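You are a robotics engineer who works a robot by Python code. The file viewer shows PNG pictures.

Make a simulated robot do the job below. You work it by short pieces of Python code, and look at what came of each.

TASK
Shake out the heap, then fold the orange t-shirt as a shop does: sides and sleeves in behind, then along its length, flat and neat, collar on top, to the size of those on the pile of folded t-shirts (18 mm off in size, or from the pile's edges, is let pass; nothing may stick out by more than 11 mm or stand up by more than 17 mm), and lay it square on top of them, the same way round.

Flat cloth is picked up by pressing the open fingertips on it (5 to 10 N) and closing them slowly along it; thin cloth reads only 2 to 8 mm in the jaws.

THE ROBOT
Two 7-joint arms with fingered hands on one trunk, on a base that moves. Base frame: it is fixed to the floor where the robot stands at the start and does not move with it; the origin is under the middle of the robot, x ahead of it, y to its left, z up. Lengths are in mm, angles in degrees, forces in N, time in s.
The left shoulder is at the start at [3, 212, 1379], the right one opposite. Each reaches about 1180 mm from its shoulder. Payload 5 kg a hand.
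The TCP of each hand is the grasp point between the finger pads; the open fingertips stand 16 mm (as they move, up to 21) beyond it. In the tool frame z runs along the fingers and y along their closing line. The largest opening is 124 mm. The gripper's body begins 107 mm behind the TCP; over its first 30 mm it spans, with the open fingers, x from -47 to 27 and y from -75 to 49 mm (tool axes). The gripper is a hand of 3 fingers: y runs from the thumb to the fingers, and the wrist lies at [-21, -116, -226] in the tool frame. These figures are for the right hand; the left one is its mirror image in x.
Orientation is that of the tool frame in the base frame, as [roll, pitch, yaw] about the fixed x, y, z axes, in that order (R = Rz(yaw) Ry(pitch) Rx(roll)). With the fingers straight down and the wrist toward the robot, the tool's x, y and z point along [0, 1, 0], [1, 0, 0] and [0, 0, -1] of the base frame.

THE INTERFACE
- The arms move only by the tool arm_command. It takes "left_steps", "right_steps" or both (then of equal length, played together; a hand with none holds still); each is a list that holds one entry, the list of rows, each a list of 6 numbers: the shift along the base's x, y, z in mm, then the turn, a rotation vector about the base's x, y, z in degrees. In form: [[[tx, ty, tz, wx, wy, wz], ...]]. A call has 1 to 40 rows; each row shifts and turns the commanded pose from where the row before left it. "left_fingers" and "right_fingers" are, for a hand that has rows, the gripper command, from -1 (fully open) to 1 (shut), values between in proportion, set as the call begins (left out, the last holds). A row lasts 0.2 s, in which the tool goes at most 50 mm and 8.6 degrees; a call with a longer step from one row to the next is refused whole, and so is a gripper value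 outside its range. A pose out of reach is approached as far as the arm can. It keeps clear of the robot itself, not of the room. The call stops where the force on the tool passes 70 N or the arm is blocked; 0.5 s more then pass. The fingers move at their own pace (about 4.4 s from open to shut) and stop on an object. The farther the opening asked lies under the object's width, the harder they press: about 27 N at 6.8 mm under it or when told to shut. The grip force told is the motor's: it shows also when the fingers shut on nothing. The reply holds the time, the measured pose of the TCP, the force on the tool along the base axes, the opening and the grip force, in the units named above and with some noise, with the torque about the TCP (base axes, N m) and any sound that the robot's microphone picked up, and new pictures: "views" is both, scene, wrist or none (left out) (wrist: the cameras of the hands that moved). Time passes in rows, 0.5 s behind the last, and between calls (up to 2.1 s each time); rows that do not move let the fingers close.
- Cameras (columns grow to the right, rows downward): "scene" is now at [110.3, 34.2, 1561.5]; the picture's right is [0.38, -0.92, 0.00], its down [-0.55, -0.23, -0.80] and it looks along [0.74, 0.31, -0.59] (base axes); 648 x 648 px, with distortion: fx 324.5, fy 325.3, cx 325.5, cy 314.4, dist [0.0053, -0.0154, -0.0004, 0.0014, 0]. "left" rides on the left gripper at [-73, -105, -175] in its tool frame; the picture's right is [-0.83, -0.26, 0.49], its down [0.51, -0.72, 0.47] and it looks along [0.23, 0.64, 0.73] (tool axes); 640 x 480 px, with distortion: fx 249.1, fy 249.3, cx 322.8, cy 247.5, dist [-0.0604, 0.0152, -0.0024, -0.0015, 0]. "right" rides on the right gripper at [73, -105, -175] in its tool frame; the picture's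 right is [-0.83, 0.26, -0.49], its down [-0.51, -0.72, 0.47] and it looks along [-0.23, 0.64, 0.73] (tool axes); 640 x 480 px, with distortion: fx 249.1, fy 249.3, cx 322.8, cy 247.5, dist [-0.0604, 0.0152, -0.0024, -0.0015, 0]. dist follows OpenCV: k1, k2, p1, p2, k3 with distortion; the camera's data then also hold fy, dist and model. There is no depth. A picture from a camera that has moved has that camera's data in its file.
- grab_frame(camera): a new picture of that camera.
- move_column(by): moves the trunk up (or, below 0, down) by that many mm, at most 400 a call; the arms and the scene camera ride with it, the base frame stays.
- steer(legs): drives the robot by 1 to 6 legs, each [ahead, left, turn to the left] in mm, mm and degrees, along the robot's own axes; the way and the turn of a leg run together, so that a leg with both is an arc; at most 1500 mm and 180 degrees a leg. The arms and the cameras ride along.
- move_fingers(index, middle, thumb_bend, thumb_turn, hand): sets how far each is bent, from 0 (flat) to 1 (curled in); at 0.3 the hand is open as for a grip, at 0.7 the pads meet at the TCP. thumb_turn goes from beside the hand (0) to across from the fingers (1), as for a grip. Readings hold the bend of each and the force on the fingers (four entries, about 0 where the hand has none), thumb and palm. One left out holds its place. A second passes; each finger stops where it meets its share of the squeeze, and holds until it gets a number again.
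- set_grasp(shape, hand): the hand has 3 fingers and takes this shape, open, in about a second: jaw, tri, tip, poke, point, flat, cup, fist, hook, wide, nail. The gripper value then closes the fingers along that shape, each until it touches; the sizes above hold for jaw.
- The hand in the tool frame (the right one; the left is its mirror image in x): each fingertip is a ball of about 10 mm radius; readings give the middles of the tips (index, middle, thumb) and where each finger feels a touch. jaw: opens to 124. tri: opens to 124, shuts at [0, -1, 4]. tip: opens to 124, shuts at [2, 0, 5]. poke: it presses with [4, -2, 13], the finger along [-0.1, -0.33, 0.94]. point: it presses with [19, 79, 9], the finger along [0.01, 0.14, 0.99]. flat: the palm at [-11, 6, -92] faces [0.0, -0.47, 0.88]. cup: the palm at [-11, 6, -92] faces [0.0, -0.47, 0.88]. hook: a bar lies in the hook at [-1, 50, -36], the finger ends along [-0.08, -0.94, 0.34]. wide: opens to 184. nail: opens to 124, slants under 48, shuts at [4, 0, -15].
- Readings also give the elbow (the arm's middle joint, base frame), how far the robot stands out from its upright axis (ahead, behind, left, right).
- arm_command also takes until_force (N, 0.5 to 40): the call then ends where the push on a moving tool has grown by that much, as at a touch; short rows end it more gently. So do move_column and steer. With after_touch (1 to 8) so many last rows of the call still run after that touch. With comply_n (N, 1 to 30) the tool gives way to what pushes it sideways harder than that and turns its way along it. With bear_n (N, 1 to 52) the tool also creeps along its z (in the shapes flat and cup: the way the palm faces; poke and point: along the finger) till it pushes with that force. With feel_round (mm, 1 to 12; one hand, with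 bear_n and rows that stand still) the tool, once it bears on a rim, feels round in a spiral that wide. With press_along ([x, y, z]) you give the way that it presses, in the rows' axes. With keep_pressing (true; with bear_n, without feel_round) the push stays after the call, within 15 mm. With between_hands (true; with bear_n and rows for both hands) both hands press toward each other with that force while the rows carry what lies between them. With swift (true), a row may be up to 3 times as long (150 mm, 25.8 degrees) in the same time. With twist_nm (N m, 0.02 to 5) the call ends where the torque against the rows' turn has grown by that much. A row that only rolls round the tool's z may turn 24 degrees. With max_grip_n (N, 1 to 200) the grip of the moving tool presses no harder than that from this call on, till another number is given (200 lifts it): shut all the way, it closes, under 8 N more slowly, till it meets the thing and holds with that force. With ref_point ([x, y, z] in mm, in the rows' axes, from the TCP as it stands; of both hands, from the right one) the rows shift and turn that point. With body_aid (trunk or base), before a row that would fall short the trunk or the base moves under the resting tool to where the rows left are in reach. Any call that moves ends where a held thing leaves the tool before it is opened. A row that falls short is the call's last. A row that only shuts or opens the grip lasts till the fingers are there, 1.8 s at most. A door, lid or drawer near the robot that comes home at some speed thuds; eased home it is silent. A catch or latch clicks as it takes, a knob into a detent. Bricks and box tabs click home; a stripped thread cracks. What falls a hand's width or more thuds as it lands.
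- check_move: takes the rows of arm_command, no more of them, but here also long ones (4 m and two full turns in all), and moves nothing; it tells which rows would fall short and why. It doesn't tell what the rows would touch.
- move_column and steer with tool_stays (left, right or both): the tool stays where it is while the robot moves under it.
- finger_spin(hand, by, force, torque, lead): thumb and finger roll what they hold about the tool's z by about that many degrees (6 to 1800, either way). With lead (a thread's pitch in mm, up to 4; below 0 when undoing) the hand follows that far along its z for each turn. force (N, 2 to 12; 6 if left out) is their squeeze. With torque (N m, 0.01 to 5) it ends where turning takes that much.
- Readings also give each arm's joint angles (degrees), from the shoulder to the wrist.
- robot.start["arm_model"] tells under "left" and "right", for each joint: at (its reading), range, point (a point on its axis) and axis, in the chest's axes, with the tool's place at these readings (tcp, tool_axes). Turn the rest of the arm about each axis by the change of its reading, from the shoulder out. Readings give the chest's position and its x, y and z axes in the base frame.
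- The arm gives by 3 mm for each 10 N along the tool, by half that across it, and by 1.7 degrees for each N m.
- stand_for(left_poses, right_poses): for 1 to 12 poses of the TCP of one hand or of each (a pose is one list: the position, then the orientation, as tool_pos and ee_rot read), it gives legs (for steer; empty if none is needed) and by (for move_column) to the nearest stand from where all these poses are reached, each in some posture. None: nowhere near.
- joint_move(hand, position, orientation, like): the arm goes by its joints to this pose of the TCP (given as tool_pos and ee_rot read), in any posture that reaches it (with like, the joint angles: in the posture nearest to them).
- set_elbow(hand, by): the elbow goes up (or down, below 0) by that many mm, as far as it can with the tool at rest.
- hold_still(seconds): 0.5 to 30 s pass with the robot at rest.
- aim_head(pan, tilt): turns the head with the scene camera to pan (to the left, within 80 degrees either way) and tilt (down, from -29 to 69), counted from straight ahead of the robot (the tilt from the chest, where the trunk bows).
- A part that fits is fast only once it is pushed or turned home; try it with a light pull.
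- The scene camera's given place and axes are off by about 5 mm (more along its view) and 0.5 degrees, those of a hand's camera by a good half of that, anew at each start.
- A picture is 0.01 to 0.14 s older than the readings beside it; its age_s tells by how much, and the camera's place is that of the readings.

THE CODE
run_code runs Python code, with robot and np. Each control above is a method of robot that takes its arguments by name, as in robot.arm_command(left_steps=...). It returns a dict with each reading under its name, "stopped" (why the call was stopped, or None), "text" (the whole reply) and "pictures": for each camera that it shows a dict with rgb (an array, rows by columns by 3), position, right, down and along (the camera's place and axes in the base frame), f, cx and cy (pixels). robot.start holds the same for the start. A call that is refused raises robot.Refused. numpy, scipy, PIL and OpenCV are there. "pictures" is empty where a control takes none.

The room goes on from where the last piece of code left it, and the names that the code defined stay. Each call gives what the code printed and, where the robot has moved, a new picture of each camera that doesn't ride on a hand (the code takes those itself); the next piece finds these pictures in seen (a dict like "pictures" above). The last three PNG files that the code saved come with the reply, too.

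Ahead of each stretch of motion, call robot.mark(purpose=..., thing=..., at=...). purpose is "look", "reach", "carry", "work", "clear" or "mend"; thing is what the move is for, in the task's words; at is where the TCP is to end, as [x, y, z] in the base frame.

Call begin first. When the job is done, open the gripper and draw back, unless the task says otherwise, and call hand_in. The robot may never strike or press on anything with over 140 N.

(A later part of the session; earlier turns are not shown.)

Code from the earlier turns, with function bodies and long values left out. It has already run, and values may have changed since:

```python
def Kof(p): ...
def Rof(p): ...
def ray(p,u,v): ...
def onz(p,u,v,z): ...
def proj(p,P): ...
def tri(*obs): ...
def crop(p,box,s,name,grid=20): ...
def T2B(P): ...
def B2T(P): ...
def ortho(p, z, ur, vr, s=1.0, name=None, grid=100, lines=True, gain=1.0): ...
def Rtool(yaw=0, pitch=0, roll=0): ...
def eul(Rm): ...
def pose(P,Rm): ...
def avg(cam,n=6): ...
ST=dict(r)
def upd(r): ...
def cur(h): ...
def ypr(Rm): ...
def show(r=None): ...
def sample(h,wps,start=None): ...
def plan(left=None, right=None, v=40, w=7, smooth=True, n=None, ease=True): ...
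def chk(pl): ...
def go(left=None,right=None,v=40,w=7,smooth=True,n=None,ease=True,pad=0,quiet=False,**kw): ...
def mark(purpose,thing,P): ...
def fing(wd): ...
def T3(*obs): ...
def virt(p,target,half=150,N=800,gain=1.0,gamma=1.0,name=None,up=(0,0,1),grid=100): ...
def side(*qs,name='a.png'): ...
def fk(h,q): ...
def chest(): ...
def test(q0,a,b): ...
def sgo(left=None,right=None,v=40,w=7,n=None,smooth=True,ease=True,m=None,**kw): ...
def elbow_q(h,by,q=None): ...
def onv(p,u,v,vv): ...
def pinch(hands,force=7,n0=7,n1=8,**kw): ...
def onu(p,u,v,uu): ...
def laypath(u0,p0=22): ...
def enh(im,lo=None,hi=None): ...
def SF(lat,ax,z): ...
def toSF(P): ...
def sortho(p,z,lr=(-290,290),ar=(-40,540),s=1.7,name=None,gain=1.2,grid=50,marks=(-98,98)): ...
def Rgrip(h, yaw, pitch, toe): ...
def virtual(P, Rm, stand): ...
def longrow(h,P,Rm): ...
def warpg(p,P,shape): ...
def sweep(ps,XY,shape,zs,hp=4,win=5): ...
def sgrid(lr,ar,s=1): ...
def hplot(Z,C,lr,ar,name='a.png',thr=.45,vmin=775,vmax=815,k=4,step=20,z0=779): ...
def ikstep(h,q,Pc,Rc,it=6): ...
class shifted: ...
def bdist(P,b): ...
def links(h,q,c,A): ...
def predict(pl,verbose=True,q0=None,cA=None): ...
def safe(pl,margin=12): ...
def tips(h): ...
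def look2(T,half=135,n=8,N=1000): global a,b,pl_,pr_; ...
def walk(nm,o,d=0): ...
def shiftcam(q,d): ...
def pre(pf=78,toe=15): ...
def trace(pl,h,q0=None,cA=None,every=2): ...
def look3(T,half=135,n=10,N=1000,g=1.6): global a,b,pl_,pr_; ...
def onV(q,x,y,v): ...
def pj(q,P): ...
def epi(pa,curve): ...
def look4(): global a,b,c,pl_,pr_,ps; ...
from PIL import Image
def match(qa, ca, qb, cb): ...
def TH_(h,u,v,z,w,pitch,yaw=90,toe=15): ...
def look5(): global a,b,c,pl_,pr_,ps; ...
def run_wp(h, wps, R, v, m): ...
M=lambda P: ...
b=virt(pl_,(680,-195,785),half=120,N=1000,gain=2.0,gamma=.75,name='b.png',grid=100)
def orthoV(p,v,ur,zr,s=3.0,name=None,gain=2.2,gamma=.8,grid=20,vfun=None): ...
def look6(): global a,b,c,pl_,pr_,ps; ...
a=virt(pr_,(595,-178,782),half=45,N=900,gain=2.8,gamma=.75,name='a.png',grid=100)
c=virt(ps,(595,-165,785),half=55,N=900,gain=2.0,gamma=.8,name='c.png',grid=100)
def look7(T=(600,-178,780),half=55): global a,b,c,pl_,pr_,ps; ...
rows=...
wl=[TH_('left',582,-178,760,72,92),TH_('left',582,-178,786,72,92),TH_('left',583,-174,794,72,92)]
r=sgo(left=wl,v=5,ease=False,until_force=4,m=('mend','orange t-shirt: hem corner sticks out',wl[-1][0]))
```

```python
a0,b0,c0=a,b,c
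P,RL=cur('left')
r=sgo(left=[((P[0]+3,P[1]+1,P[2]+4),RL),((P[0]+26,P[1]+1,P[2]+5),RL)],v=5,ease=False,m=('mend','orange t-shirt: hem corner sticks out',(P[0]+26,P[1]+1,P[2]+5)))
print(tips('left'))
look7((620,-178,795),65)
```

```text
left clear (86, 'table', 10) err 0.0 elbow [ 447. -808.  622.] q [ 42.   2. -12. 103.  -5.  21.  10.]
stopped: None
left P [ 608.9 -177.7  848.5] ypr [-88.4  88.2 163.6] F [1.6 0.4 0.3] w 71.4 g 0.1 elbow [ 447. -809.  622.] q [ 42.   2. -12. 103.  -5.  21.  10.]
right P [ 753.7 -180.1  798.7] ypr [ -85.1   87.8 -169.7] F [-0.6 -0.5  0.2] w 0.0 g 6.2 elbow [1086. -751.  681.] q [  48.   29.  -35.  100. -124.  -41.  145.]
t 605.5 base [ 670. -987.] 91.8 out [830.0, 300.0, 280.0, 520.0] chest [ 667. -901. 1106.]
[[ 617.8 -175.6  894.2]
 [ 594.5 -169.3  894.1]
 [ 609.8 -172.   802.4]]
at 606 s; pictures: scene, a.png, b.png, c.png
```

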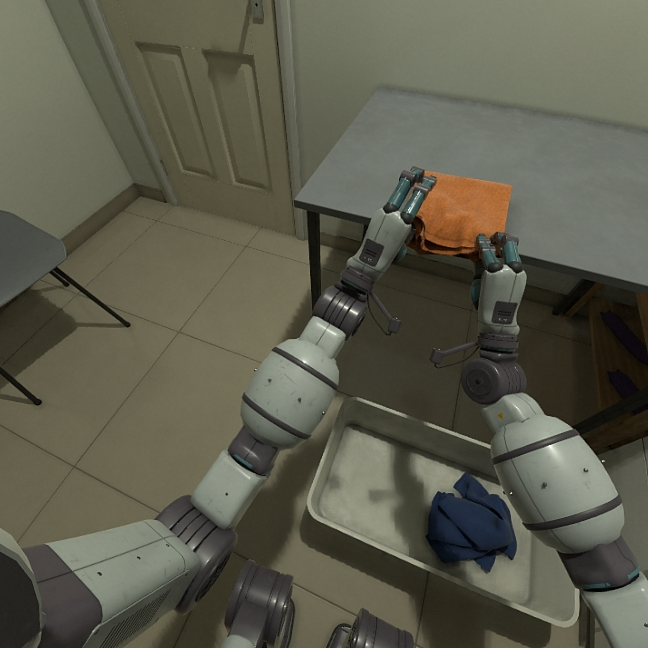

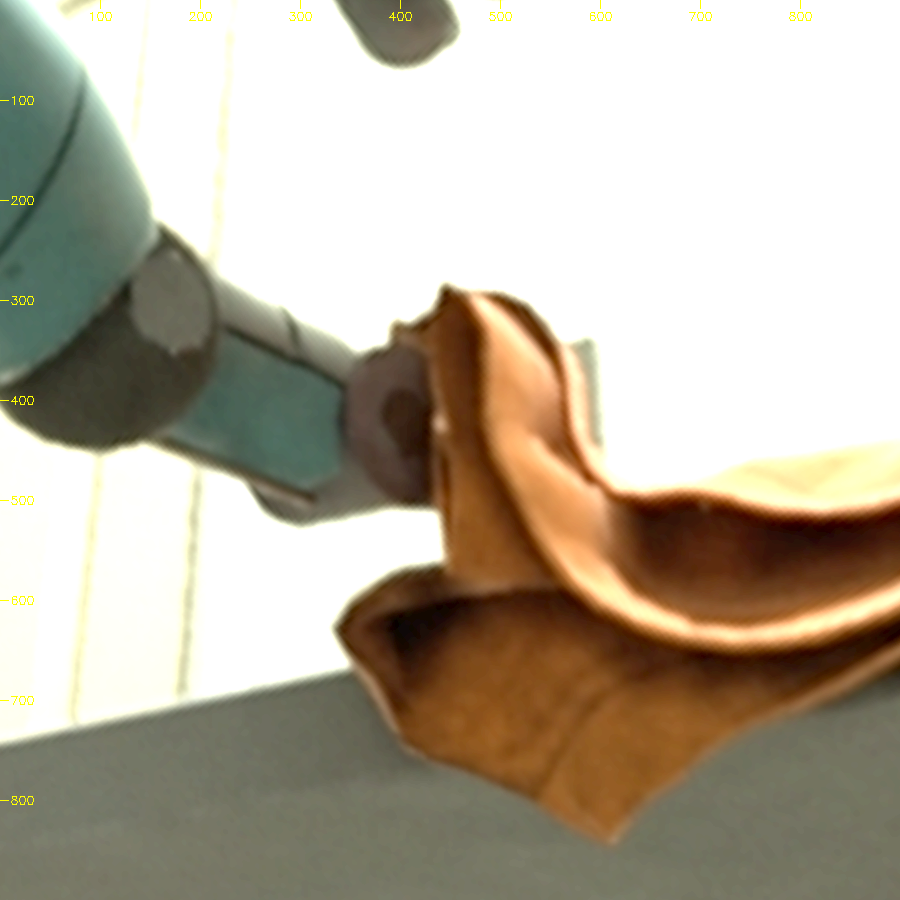

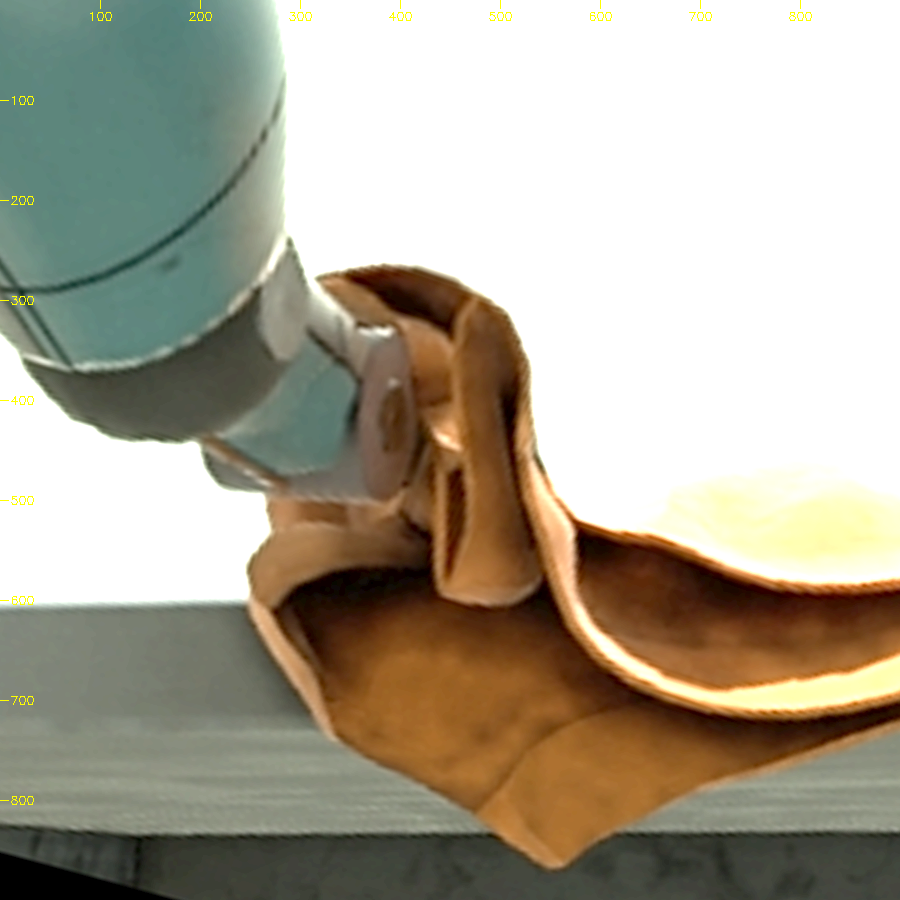

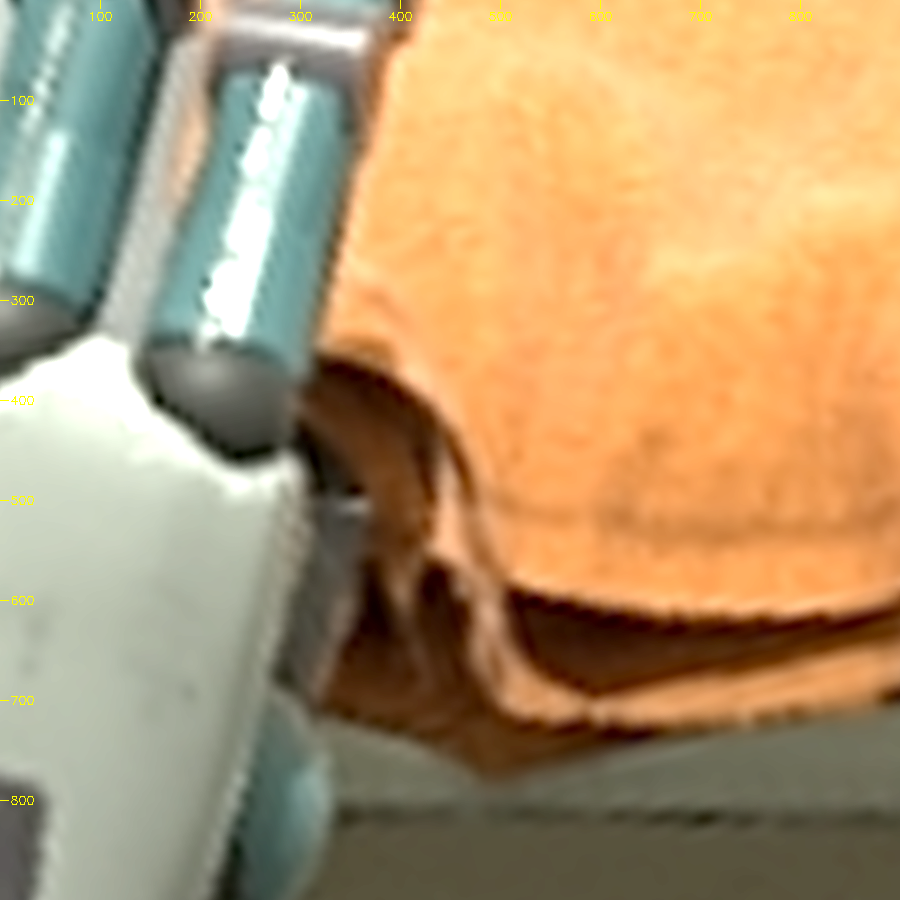

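```python
P,RL=cur('left')
r=sgo(left=[((P[0],P[1]+5,P[2]-7),RL),((P[0],P[1]+10,P[2]-16),RL),((P[0],P[1]+10,P[2]-28),RL)],n=11,ease=False,smooth=False,pad=1,left_fingers=fing(14),m=('mend','orange t-shirt: hem corner sticks out',(P[0],P[1]+10,P[2]-28)))
print(tips('left'))
look7((620,-170,800),65)
```

```text
left clear (68, 'table', 10) err 0.0 elbow [ 449. -805.  622.] q [ 42.   1. -12.  99.  -5.  25.   9.]
stopped: None
left P [ 608.1 -167.8  820.4] ypr [-88.4  88.2 163.6] F [1.8 0.5 0.6] w 14.2 g 0.0 elbow [ 448. -805.  622.] q [ 42.   1. -12.  99.  -5.  25.   9.]
right P [ 753.6 -180.1  798.7] ypr [ -85.    87.8 -169.7] F [-0.3 -0.6  0.3] w 0.0 g 5.1 elbow [1086. -751.  681.] q [  48.   29.  -35.  100. -124.  -41.  145.]
t 608.3 base [ 670. -987.] 91.8 out [840.0, 300.0, 280.0, 520.0] chest [ 667. -901. 1106.]
[[ 617.2 -165.2  836.4]
 [ 593.9 -160.1  838.4]
 [ 609.2 -164.1  803.7]]
at 609 s; pictures: scene, a.png, b.png, c.png
```

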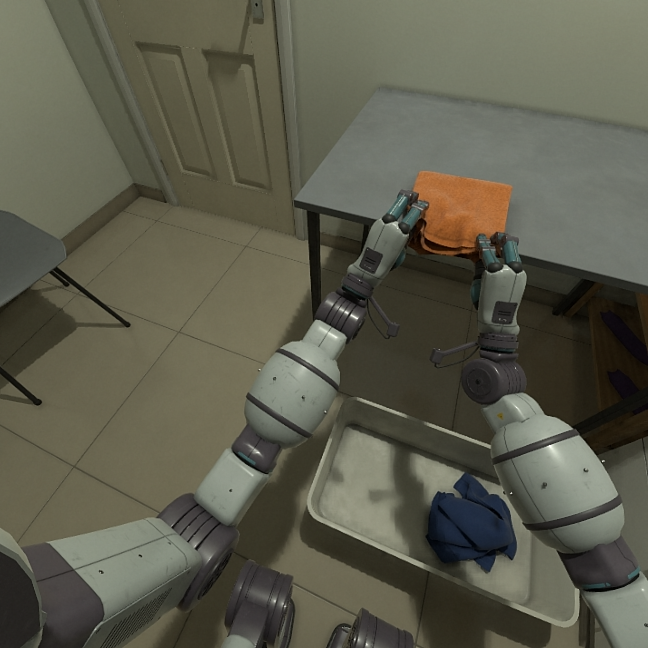

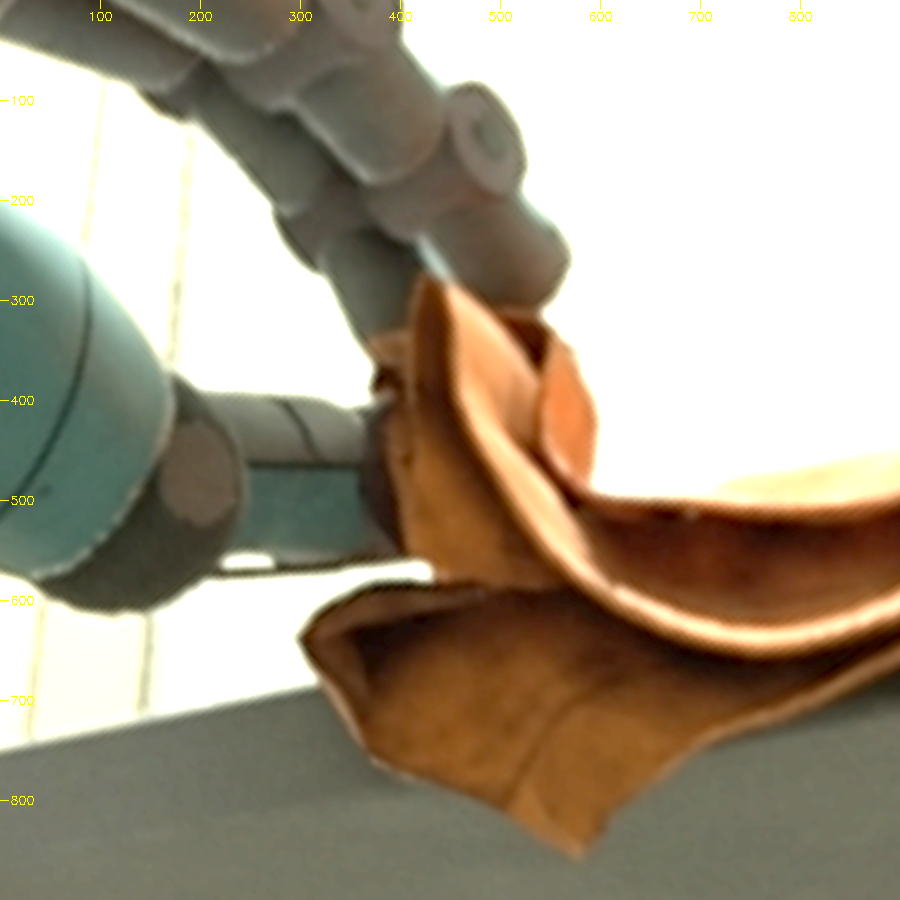

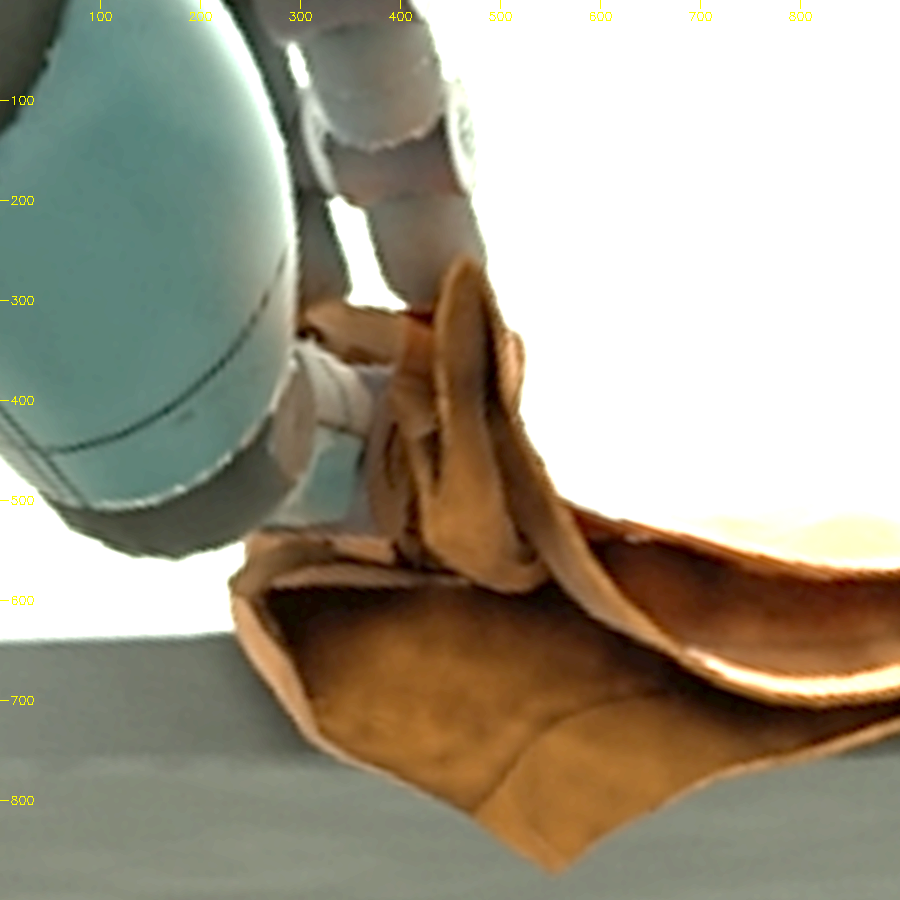

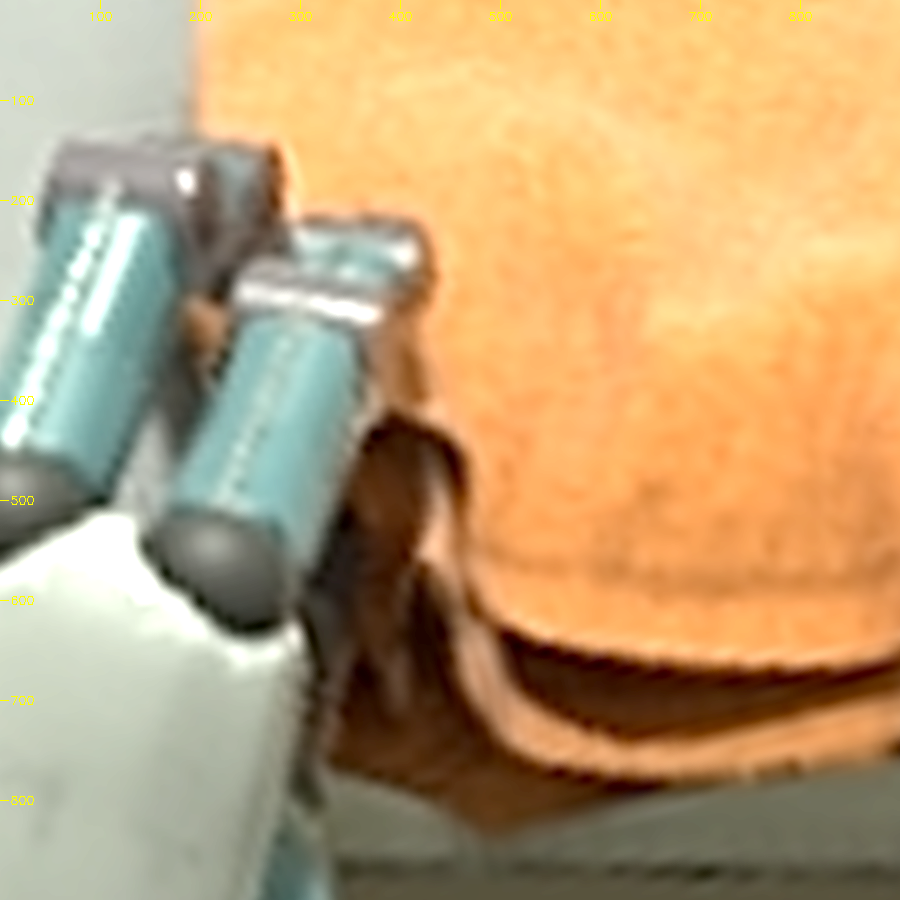

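```python
P,RL=cur('left')
r=robot.arm_command(left_steps=[[[0,0,-0.6,0,0,0]]*6],left_fingers=1,max_grip_n=4);upd(r)
print(ST['left_width'],ST['left_grip_force'],ST['left_fingertips'])
r=sgo(left=[((616,-168,834),RL),((640,-168,842),RL),((656,-168,840),RL)],v=7,m=('mend','orange t-shirt: lay the side panel in',(656,-168,840)))
print(tips('left'))
look7((650,-175,800),75)
```

```text
0.0 3.5 [[-9.1, 5.7, 6.3], [15.3, 3.7, 5.0], [-0.1, -13.3, 4.5]]
left clear (69, 'table', 10) err 0.0 elbow [ 484. -800.  624.] q [ 42.  -3. -14. 100.  -7.  22.   7.]
stopped: None
left P [ 656.3 -167.3  839.9] ypr [-85.4  88.2 160.6] F [1.8 0.2 0.3] w 0.0 g 4.0 elbow [ 475. -797.  625.] q [ 43.  -2. -15.  99.  -3.  22.   3.]
right P [ 753.7 -180.1  798.6] ypr [ -85.1   87.8 -169.7] F [-0.4 -0.5  0.4] w 0.0 g 5.4 elbow [1086. -751.  682.] q [  48.   29.  -35.  100. -124.  -41.  145.]
t 613.6 base [ 670. -987.] 91.8 out [840.0, 300.0, 280.0, 520.0] chest [ 667. -901. 1107.]
[[ 666.7 -163.7  845.7]
 [ 642.8 -158.7  843.9]
 [ 657.5 -162.5  826.7]]
at 614 s; pictures: scene, a.png, b.png, c.png
```

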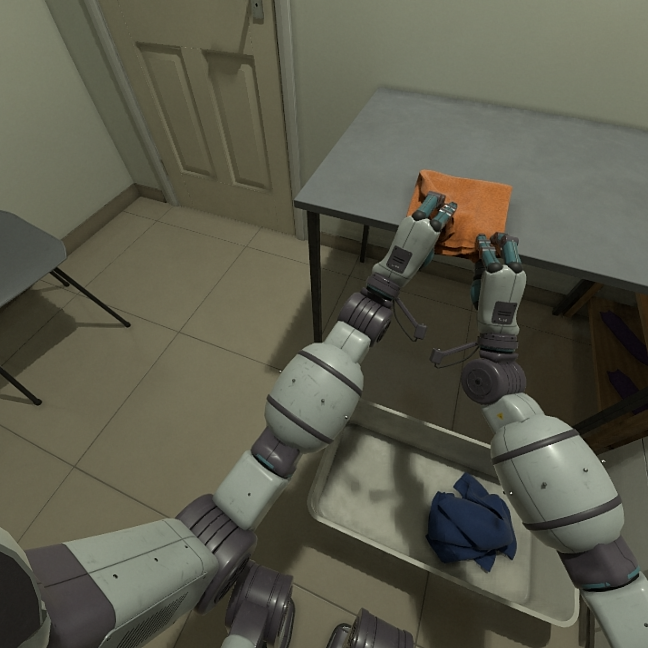

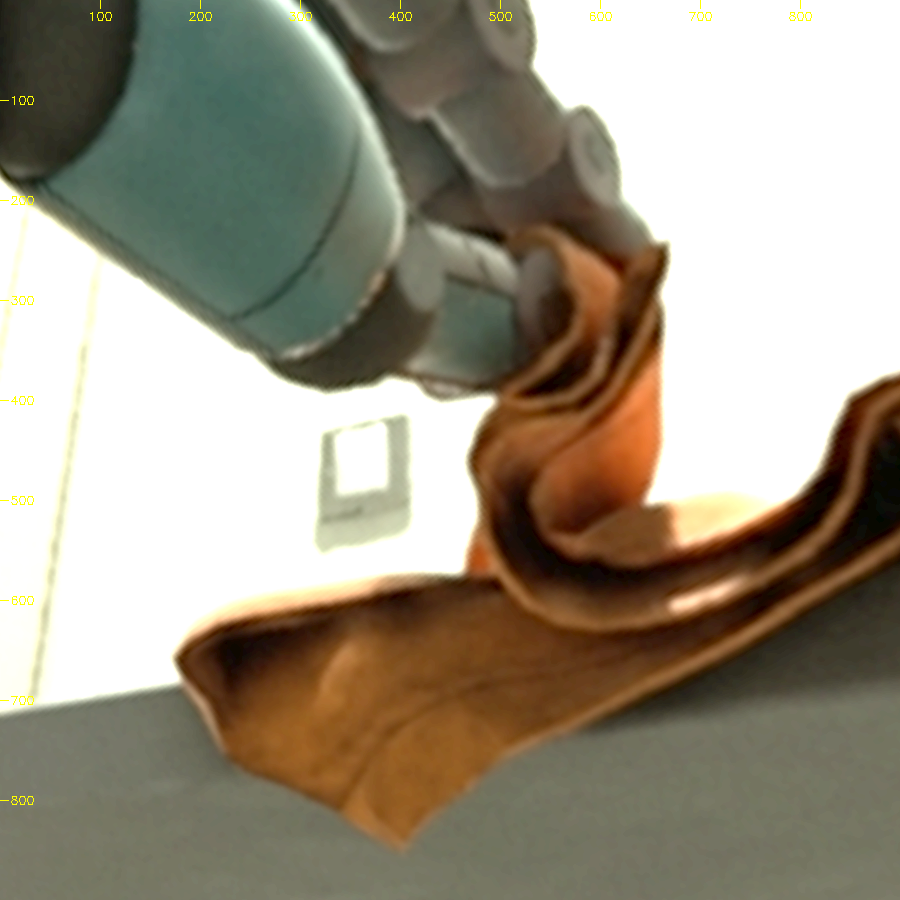

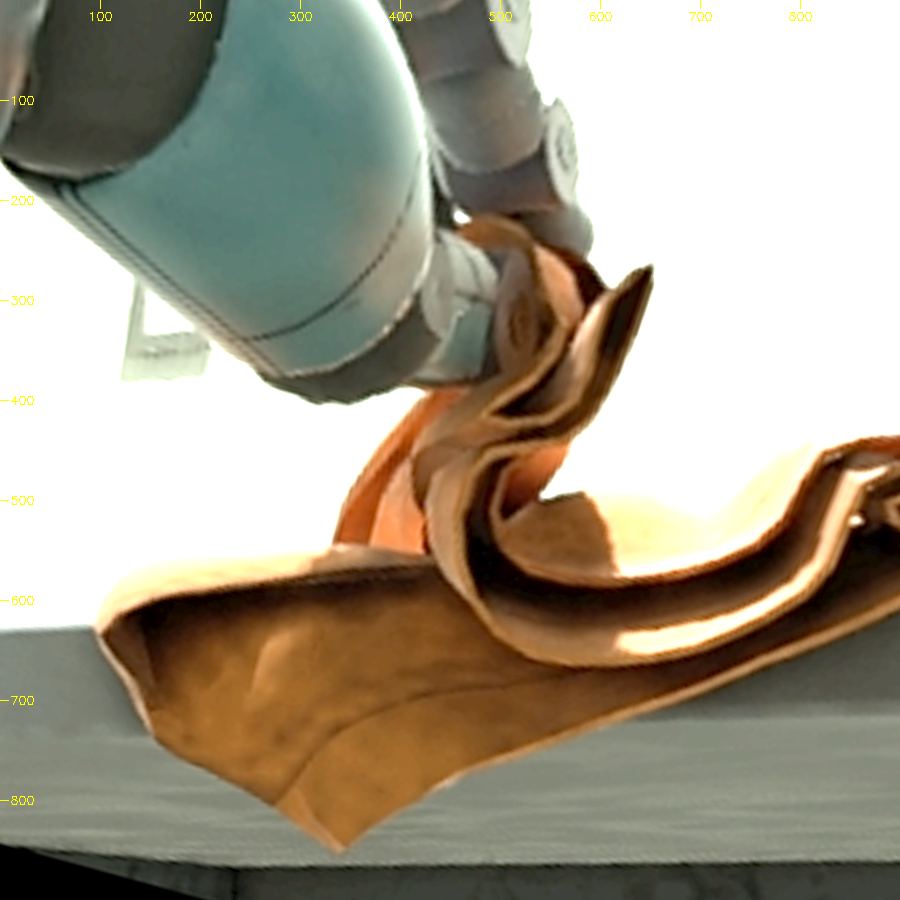

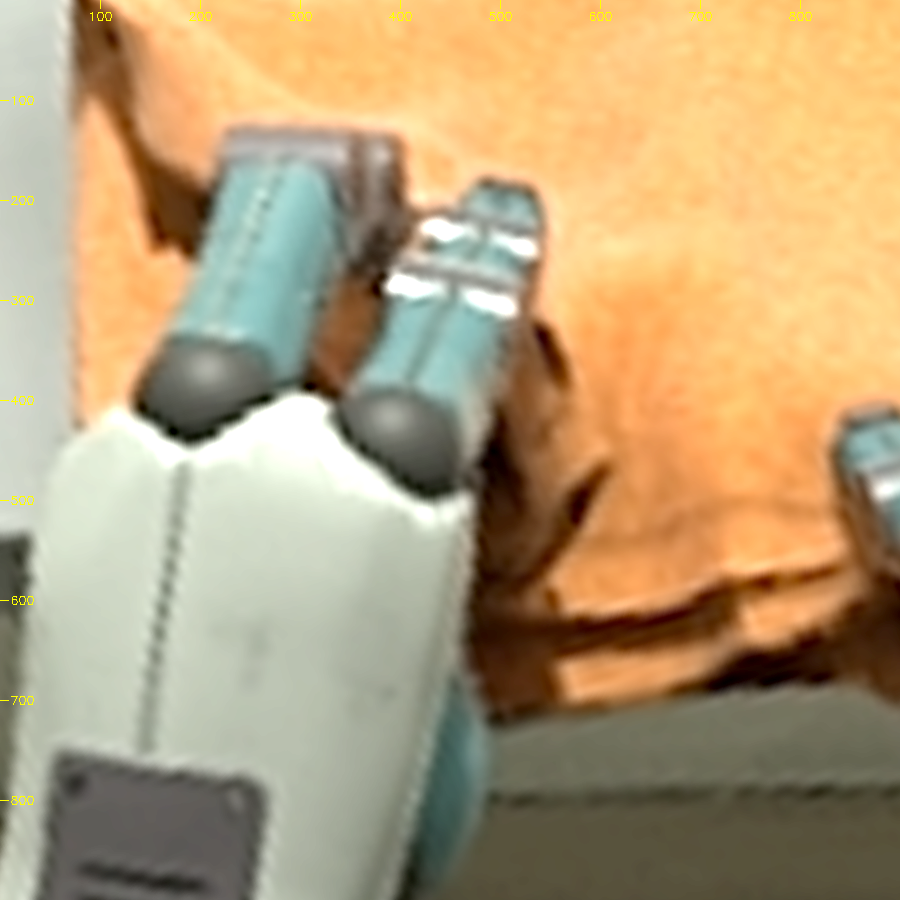

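```python
r=sgo(left=[((636,-168,838),RL),((612,-169,826),RL),((602,-170,812),RL)],v=8,m=('mend','orange t-shirt: hem corner sticks out',(628,-170,810)),quiet=True)
look7((650,-175,795),75);import shutil;shutil.copy('b.png','b0.png');b0=b
r=sgo(left=[((612,-170,810.5),RL),((629,-170,809.5),RL)],v=5,ease=False)
print(tips('left'))
look7((650,-175,795),75)
Image.open('b0.png').save('c.png')
```

```text
left clear (69, 'table', 10) err 0.0 elbow [ 434. -807.  623.] q [ 42.   3. -13.  98.  -1.  26.   6.]
left clear (69, 'table', 10) err 0.0 elbow [ 454. -807.  623.] q [ 42.   1. -14.  97.  -2.  26.   5.]
stopped: None
left P [ 629.4 -170.3  810. ] ypr [-88.4  88.2 163.6] F [1.7 0.4 0.4] w 0.0 g 4.2 elbow [ 454. -807.  623.] q [ 42.   1. -14.  98.  -2.  26.   4.]
right P [ 753.7 -180.1  798.7] ypr [ -85.    87.8 -169.7] F [-0.5 -0.7  0.3] w 0.0 g 5.1 elbow [1086. -751.  682.] q [  48.   29.  -35.  100. -124.  -41.  145.]
t 617.7 base [ 670. -987.] 91.8 out [840.0, 300.0, 280.0, 520.0] chest [ 667. -901. 1107.]
[[ 639.8 -166.7  815.8]
 [ 615.9 -161.6  814. ]
 [ 630.7 -165.5  796.8]]
at 618 s; pictures: scene, a.png, b.png, c.png
```

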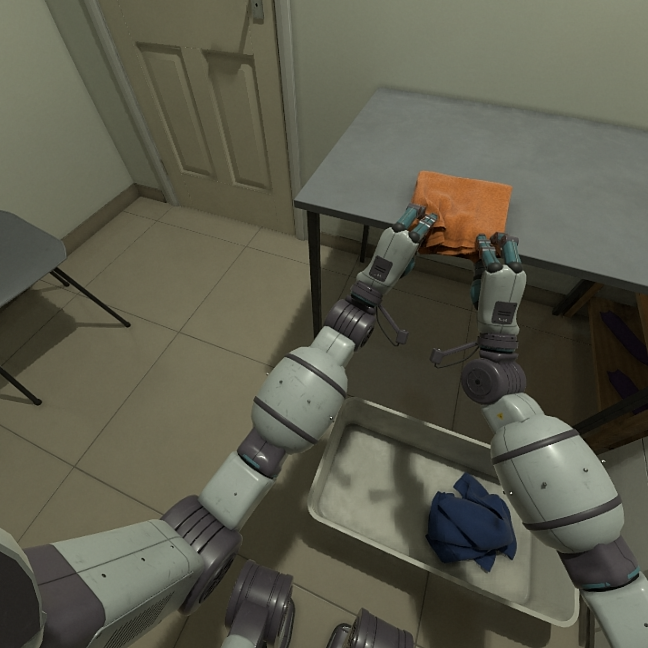

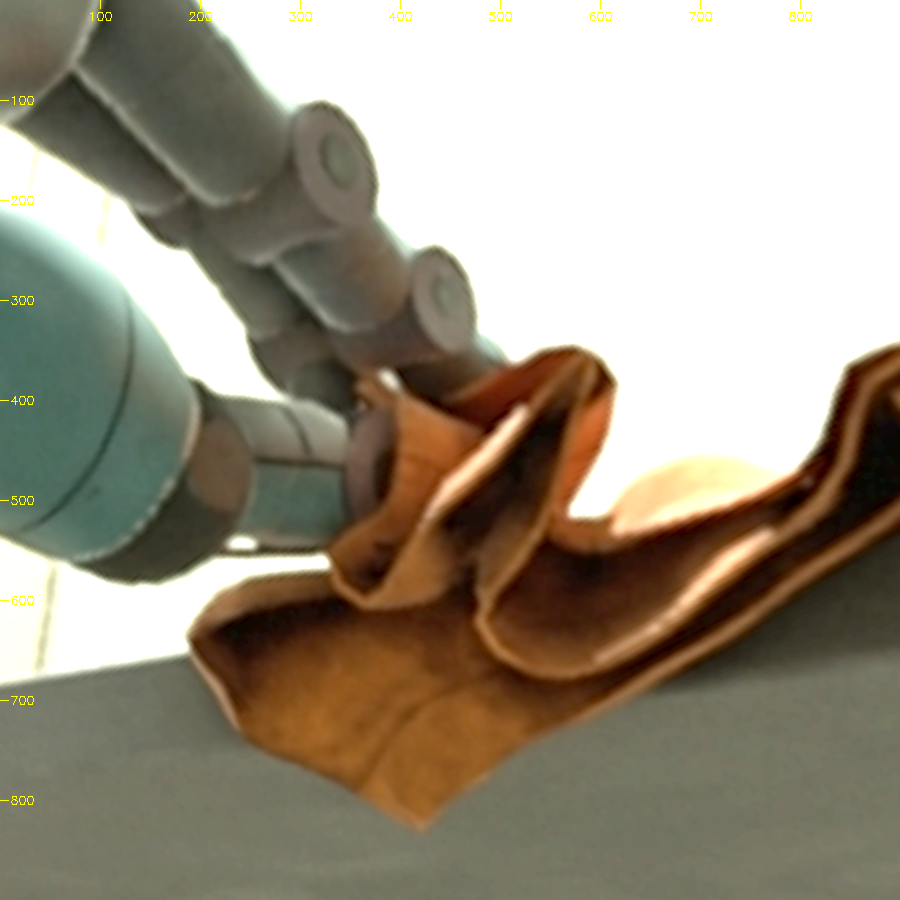

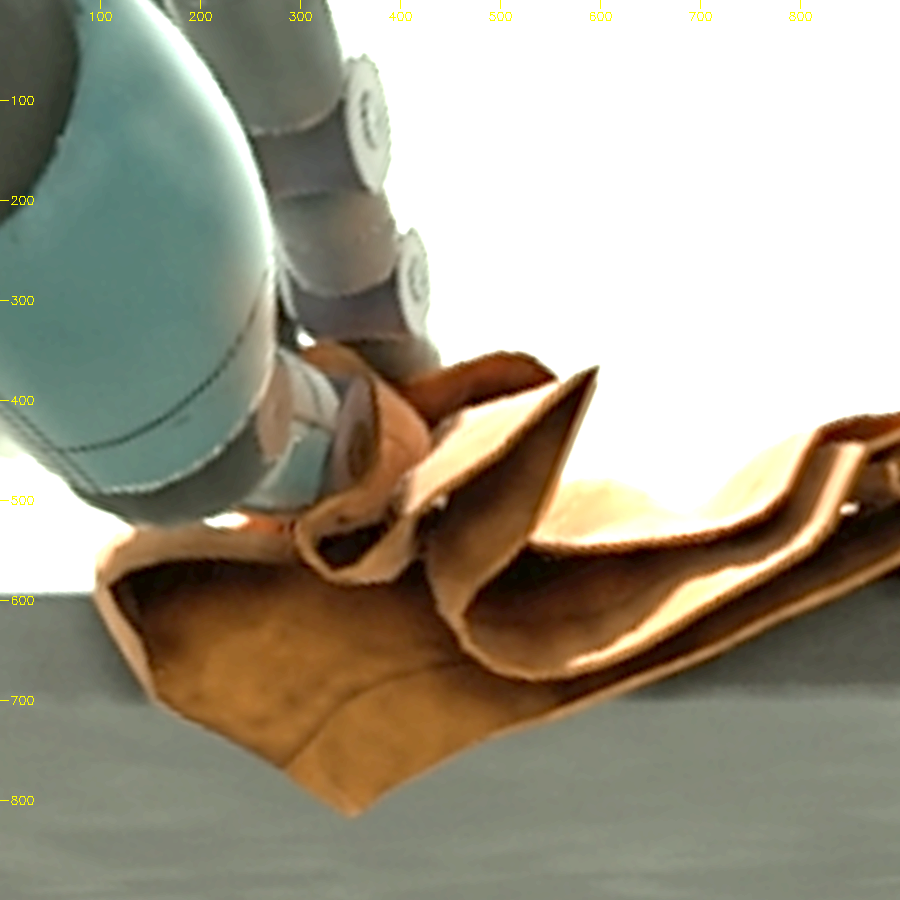

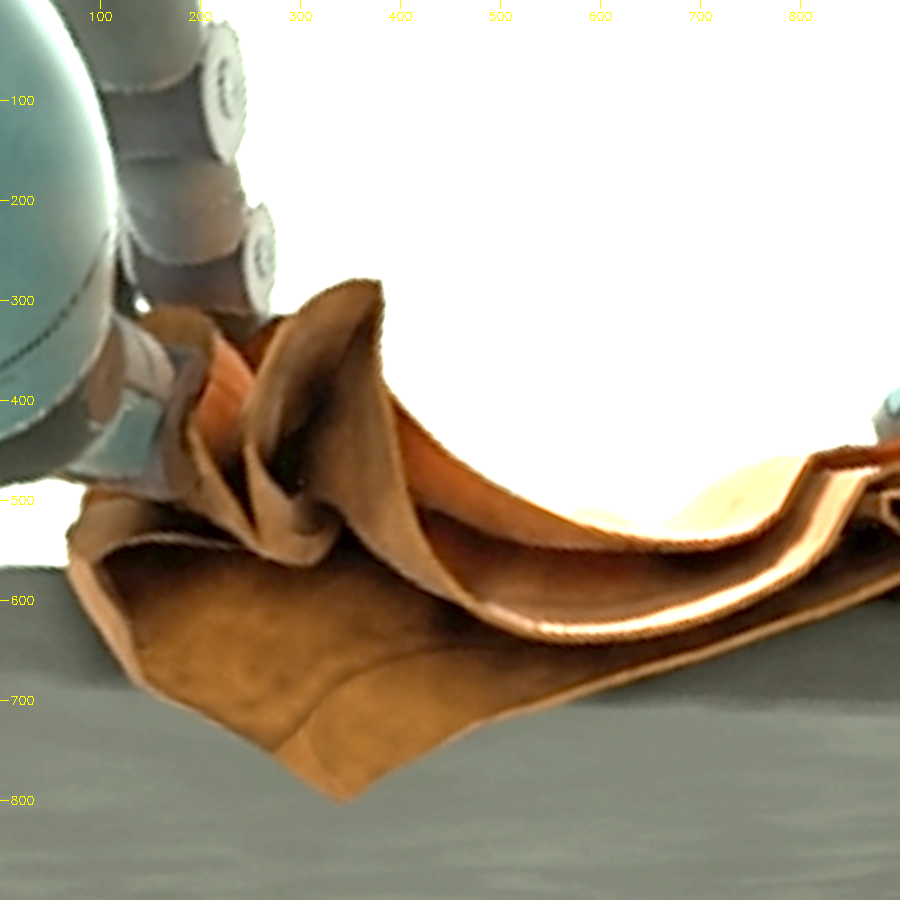

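```python
r=sgo(left=[((613,-170,811),RL)],v=6,ease=False,m=('mend','orange t-shirt: hem corner sticks out',(613,-170,811)),quiet=True)
r=robot.move_fingers(index=0.5,middle=0.5,hand='left');upd(r);print(ST['left_fingertips'],ST['left_bend'])
r=sgo(left=[((613,-190,811),RL),((611,-215,808),RL),((606,-238,796),RL)],v=9,m=('clear','orange t-shirt',(606,-238,796)))
look7((635,-172,790),75)
```

```text
left clear (70, 'table', 10) err 0.0 elbow [ 442. -808.  623.] q [ 42.   2. -14.  98.  -1.  26.   6.]
[[-7.4, 16.3, 6.8], [15.6, 11.5, 6.1], [0.2, -5.2, 3.1]] [0.63, 0.67, 0.7, 1.0]
left clear (73, 'table', 10) err 0.0 elbow [ 434. -876.  616.] q [ 33.   4. -14. 105.  -1.  27.   5.]
stopped: stopped in row 8 (left hand): the held thing left the tool; the commanded pose is now the measured one
left P [ 609.7 -222.5  806.7] ypr [-85.4  88.2 160.6] F [1.9 0.1 0.5] w 16.5 g 0.0 elbow [ 436. -858.  617.] q [ 36.   3. -14. 104.  -1.  25.   5.]
right P [ 753.6 -180.2  798.9] ypr [ -85.5   87.9 -169.2] F [-0.5 -0.6  0.2] w 0.0 g 5.6 elbow [1086. -751.  682.] q [  48.   29.  -35.  100. -124.  -41.  145.]
t 622.2 base [ 670. -987.] 91.8 out [820.0, 300.0, 300.0, 520.0] chest [ 667. -902. 1107.]
at 623 s; pictures: scene, a.png, b.png, c.png
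```

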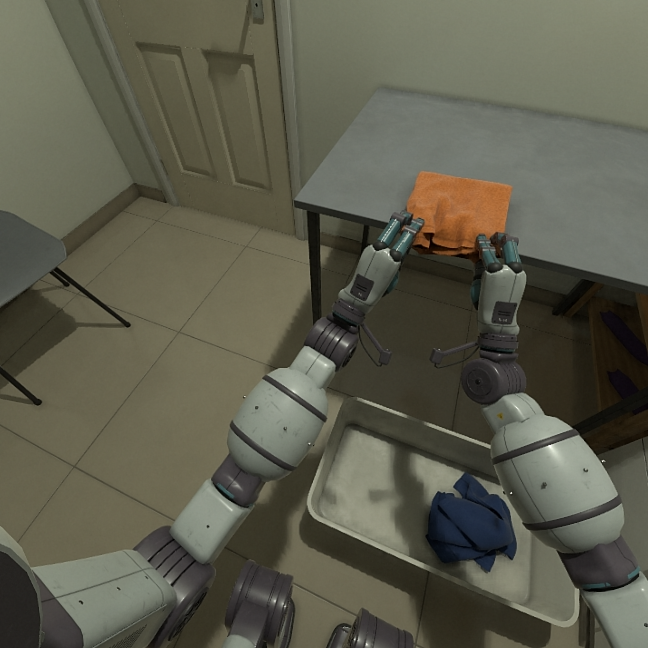

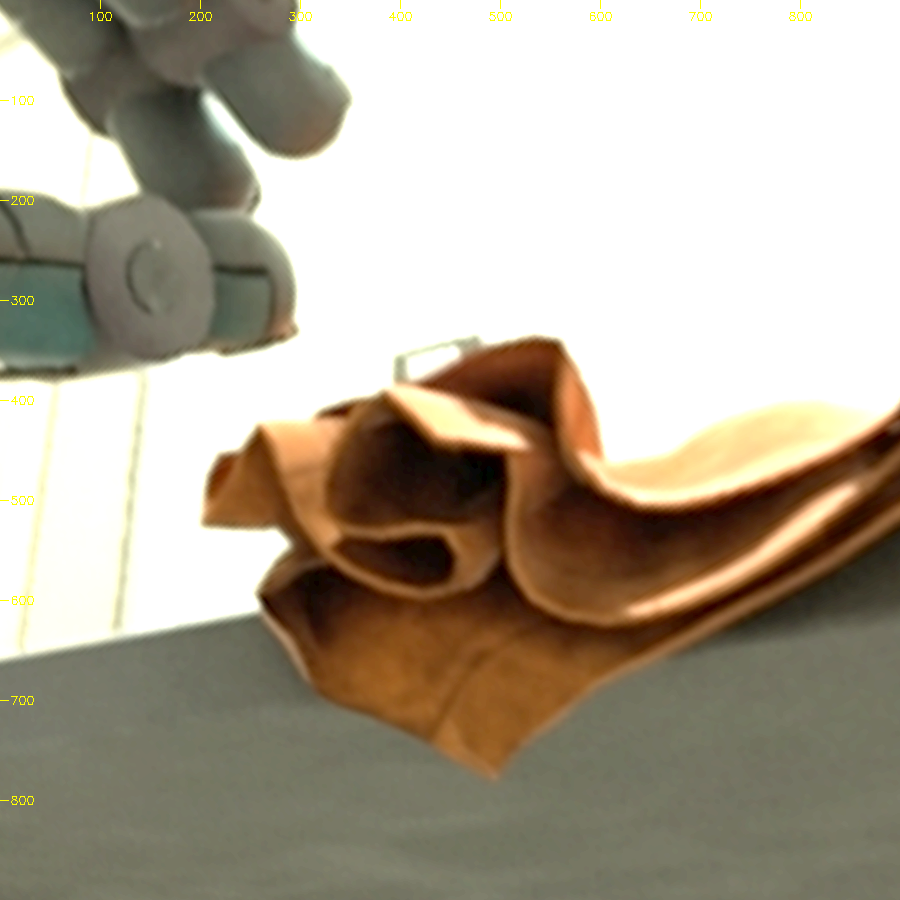

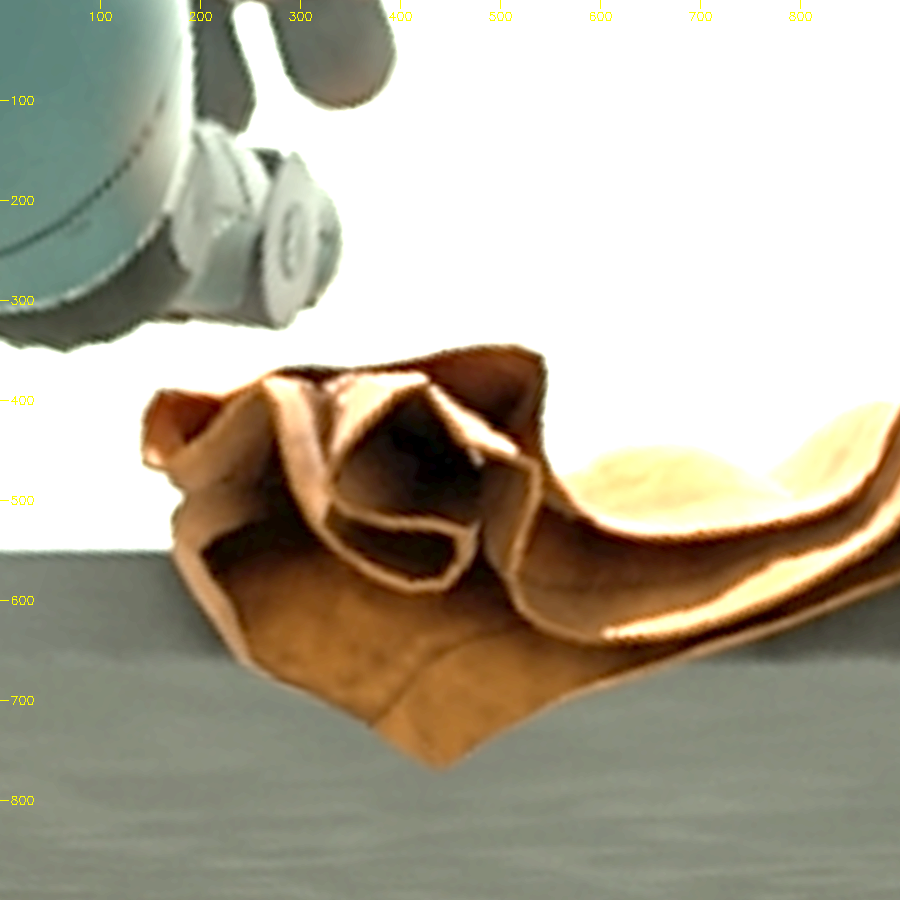

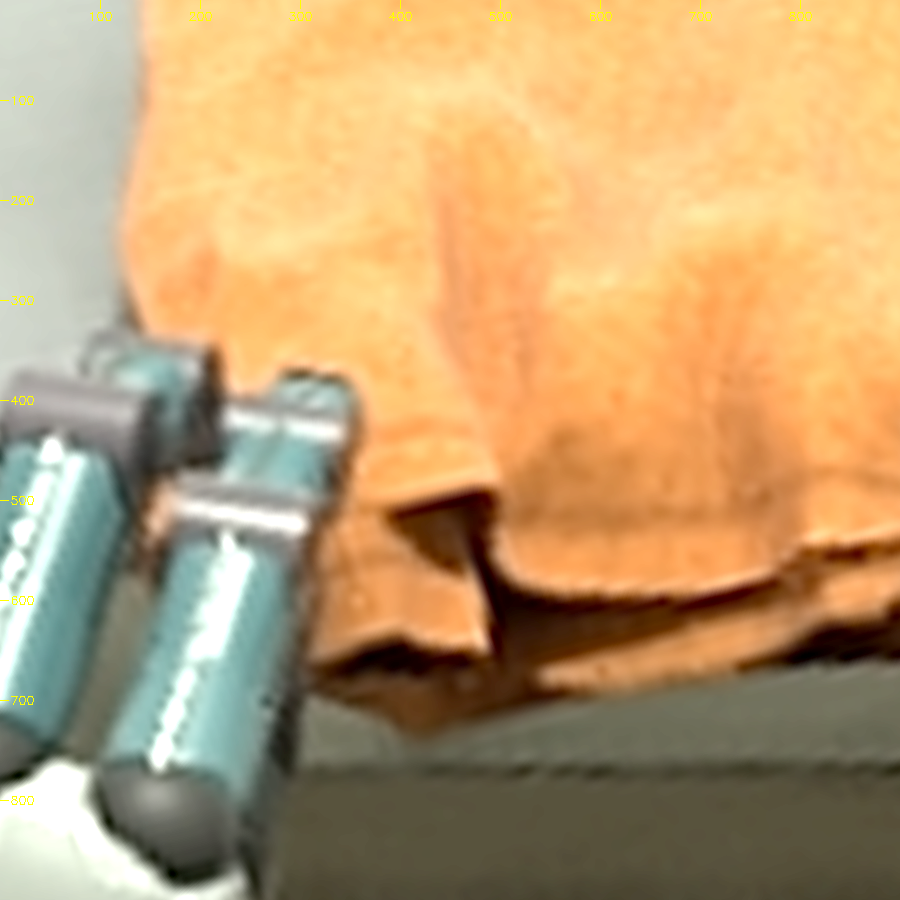

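```python
aa=shiftcam(a,(-4.7,0,4.5));bb=shiftcam(b,(4.7,0,0))
for nm,pa,pb in [('loop top',(228,455),(158,393)),('loop bot',(205,522),(148,460)),('edge',(262,597),(175,545)),('sh',(315,690),(250,662)),('tip',(497,777),(440,768)),('pleat',(555,342),(528,350)),('inner',(390,395),(422,388)),('ret peak',(265,428),(268,382))]:
    print(nm,T3((aa,*pa),(bb,*pb)))
wl=[((606,-240,790),RL),TH_('left',604,-232,722,76,93),TH_('left',604,-168,724,76,94)]
r=sgo(left=wl,v=16,left_fingers=fing(76),m=('reach','orange t-shirt: collar end',(604,-181,826)),quiet=True);print(r['stopped'],tips('left'))
wl=[TH_('left',604,-169,735,76,94),TH_('left',604,-175.5,742,76,94),TH_('left',604,-177.5,752,76,94),TH_('left',604,-177.5,776,76,92)]
r=sgo(left=wl,v=5,ease=False,until_force=4)
print(tips('left'))
look7((635,-178,795),75)
```

```text
loop top (array([ 592.4, -181.8,  796.8]), [0.6, 0.6])
loop bot (array([ 592.8, -187.2,  782.5]), [0.2, 0.2])
edge (array([ 595.1, -172.6,  773.6]), [0.4, 0.4])
sh (array([ 609. , -177. ,  753.8]), [1.0, 1.0])
tip (array([ 638.3, -172.9,  738. ]), [0.9, 0.9])
pleat (array([ 652.7, -179.9,  805. ]), [0.3, 0.3])
inner (array([ 635.9, -203.5,  787.7]), [0.6, 0.6])
ret peak (array([ 612.8, -200.8,  789.4]), [0.0, 0.0])
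left clear (70, 'table', 10) err 0.0 elbow [ 436. -810.  623.] q [ 41.   3. -13.  92.  -1.  34.   6.]
None [[ 614.  -173.9  820.5]
 [ 590.5 -168.3  820.3]
 [ 605.1 -165.6  724.1]]
left clear (70, 'table', 10) err 0.0 elbow [ 433. -815.  622.] q [ 41.   3. -13. 101.  -1.  24.   6.]
stopped: None
left P [ 603.4 -181.6  825.4] ypr [-96.   88.1 171. ] F [1.9 0.4 0.2] w 75.8 g 0.0 elbow [ 433. -816.  622.] q [ 41.   3. -13. 101.  -1.  24.   6.]
right P [ 753.5 -180.2  798.8] ypr [ -85.    87.8 -169.7] F [-0.5 -0.5  0.3] w 0.0 g 5.2 elbow [1086. -751.  682.] q [  48.   29.  -35.  100. -124.  -41.  145.]
t 628.3 base [ 670. -987.] 91.8 out [820.0, 300.0, 300.0, 520.0] chest [ 667. -901. 1107.]
[[ 613.5 -180.6  873.4]
 [ 590.  -175.   873. ]
 [ 604.9 -175.8  776.8]]
at 640 s; pictures: scene, a.png, b.png, c.png
```

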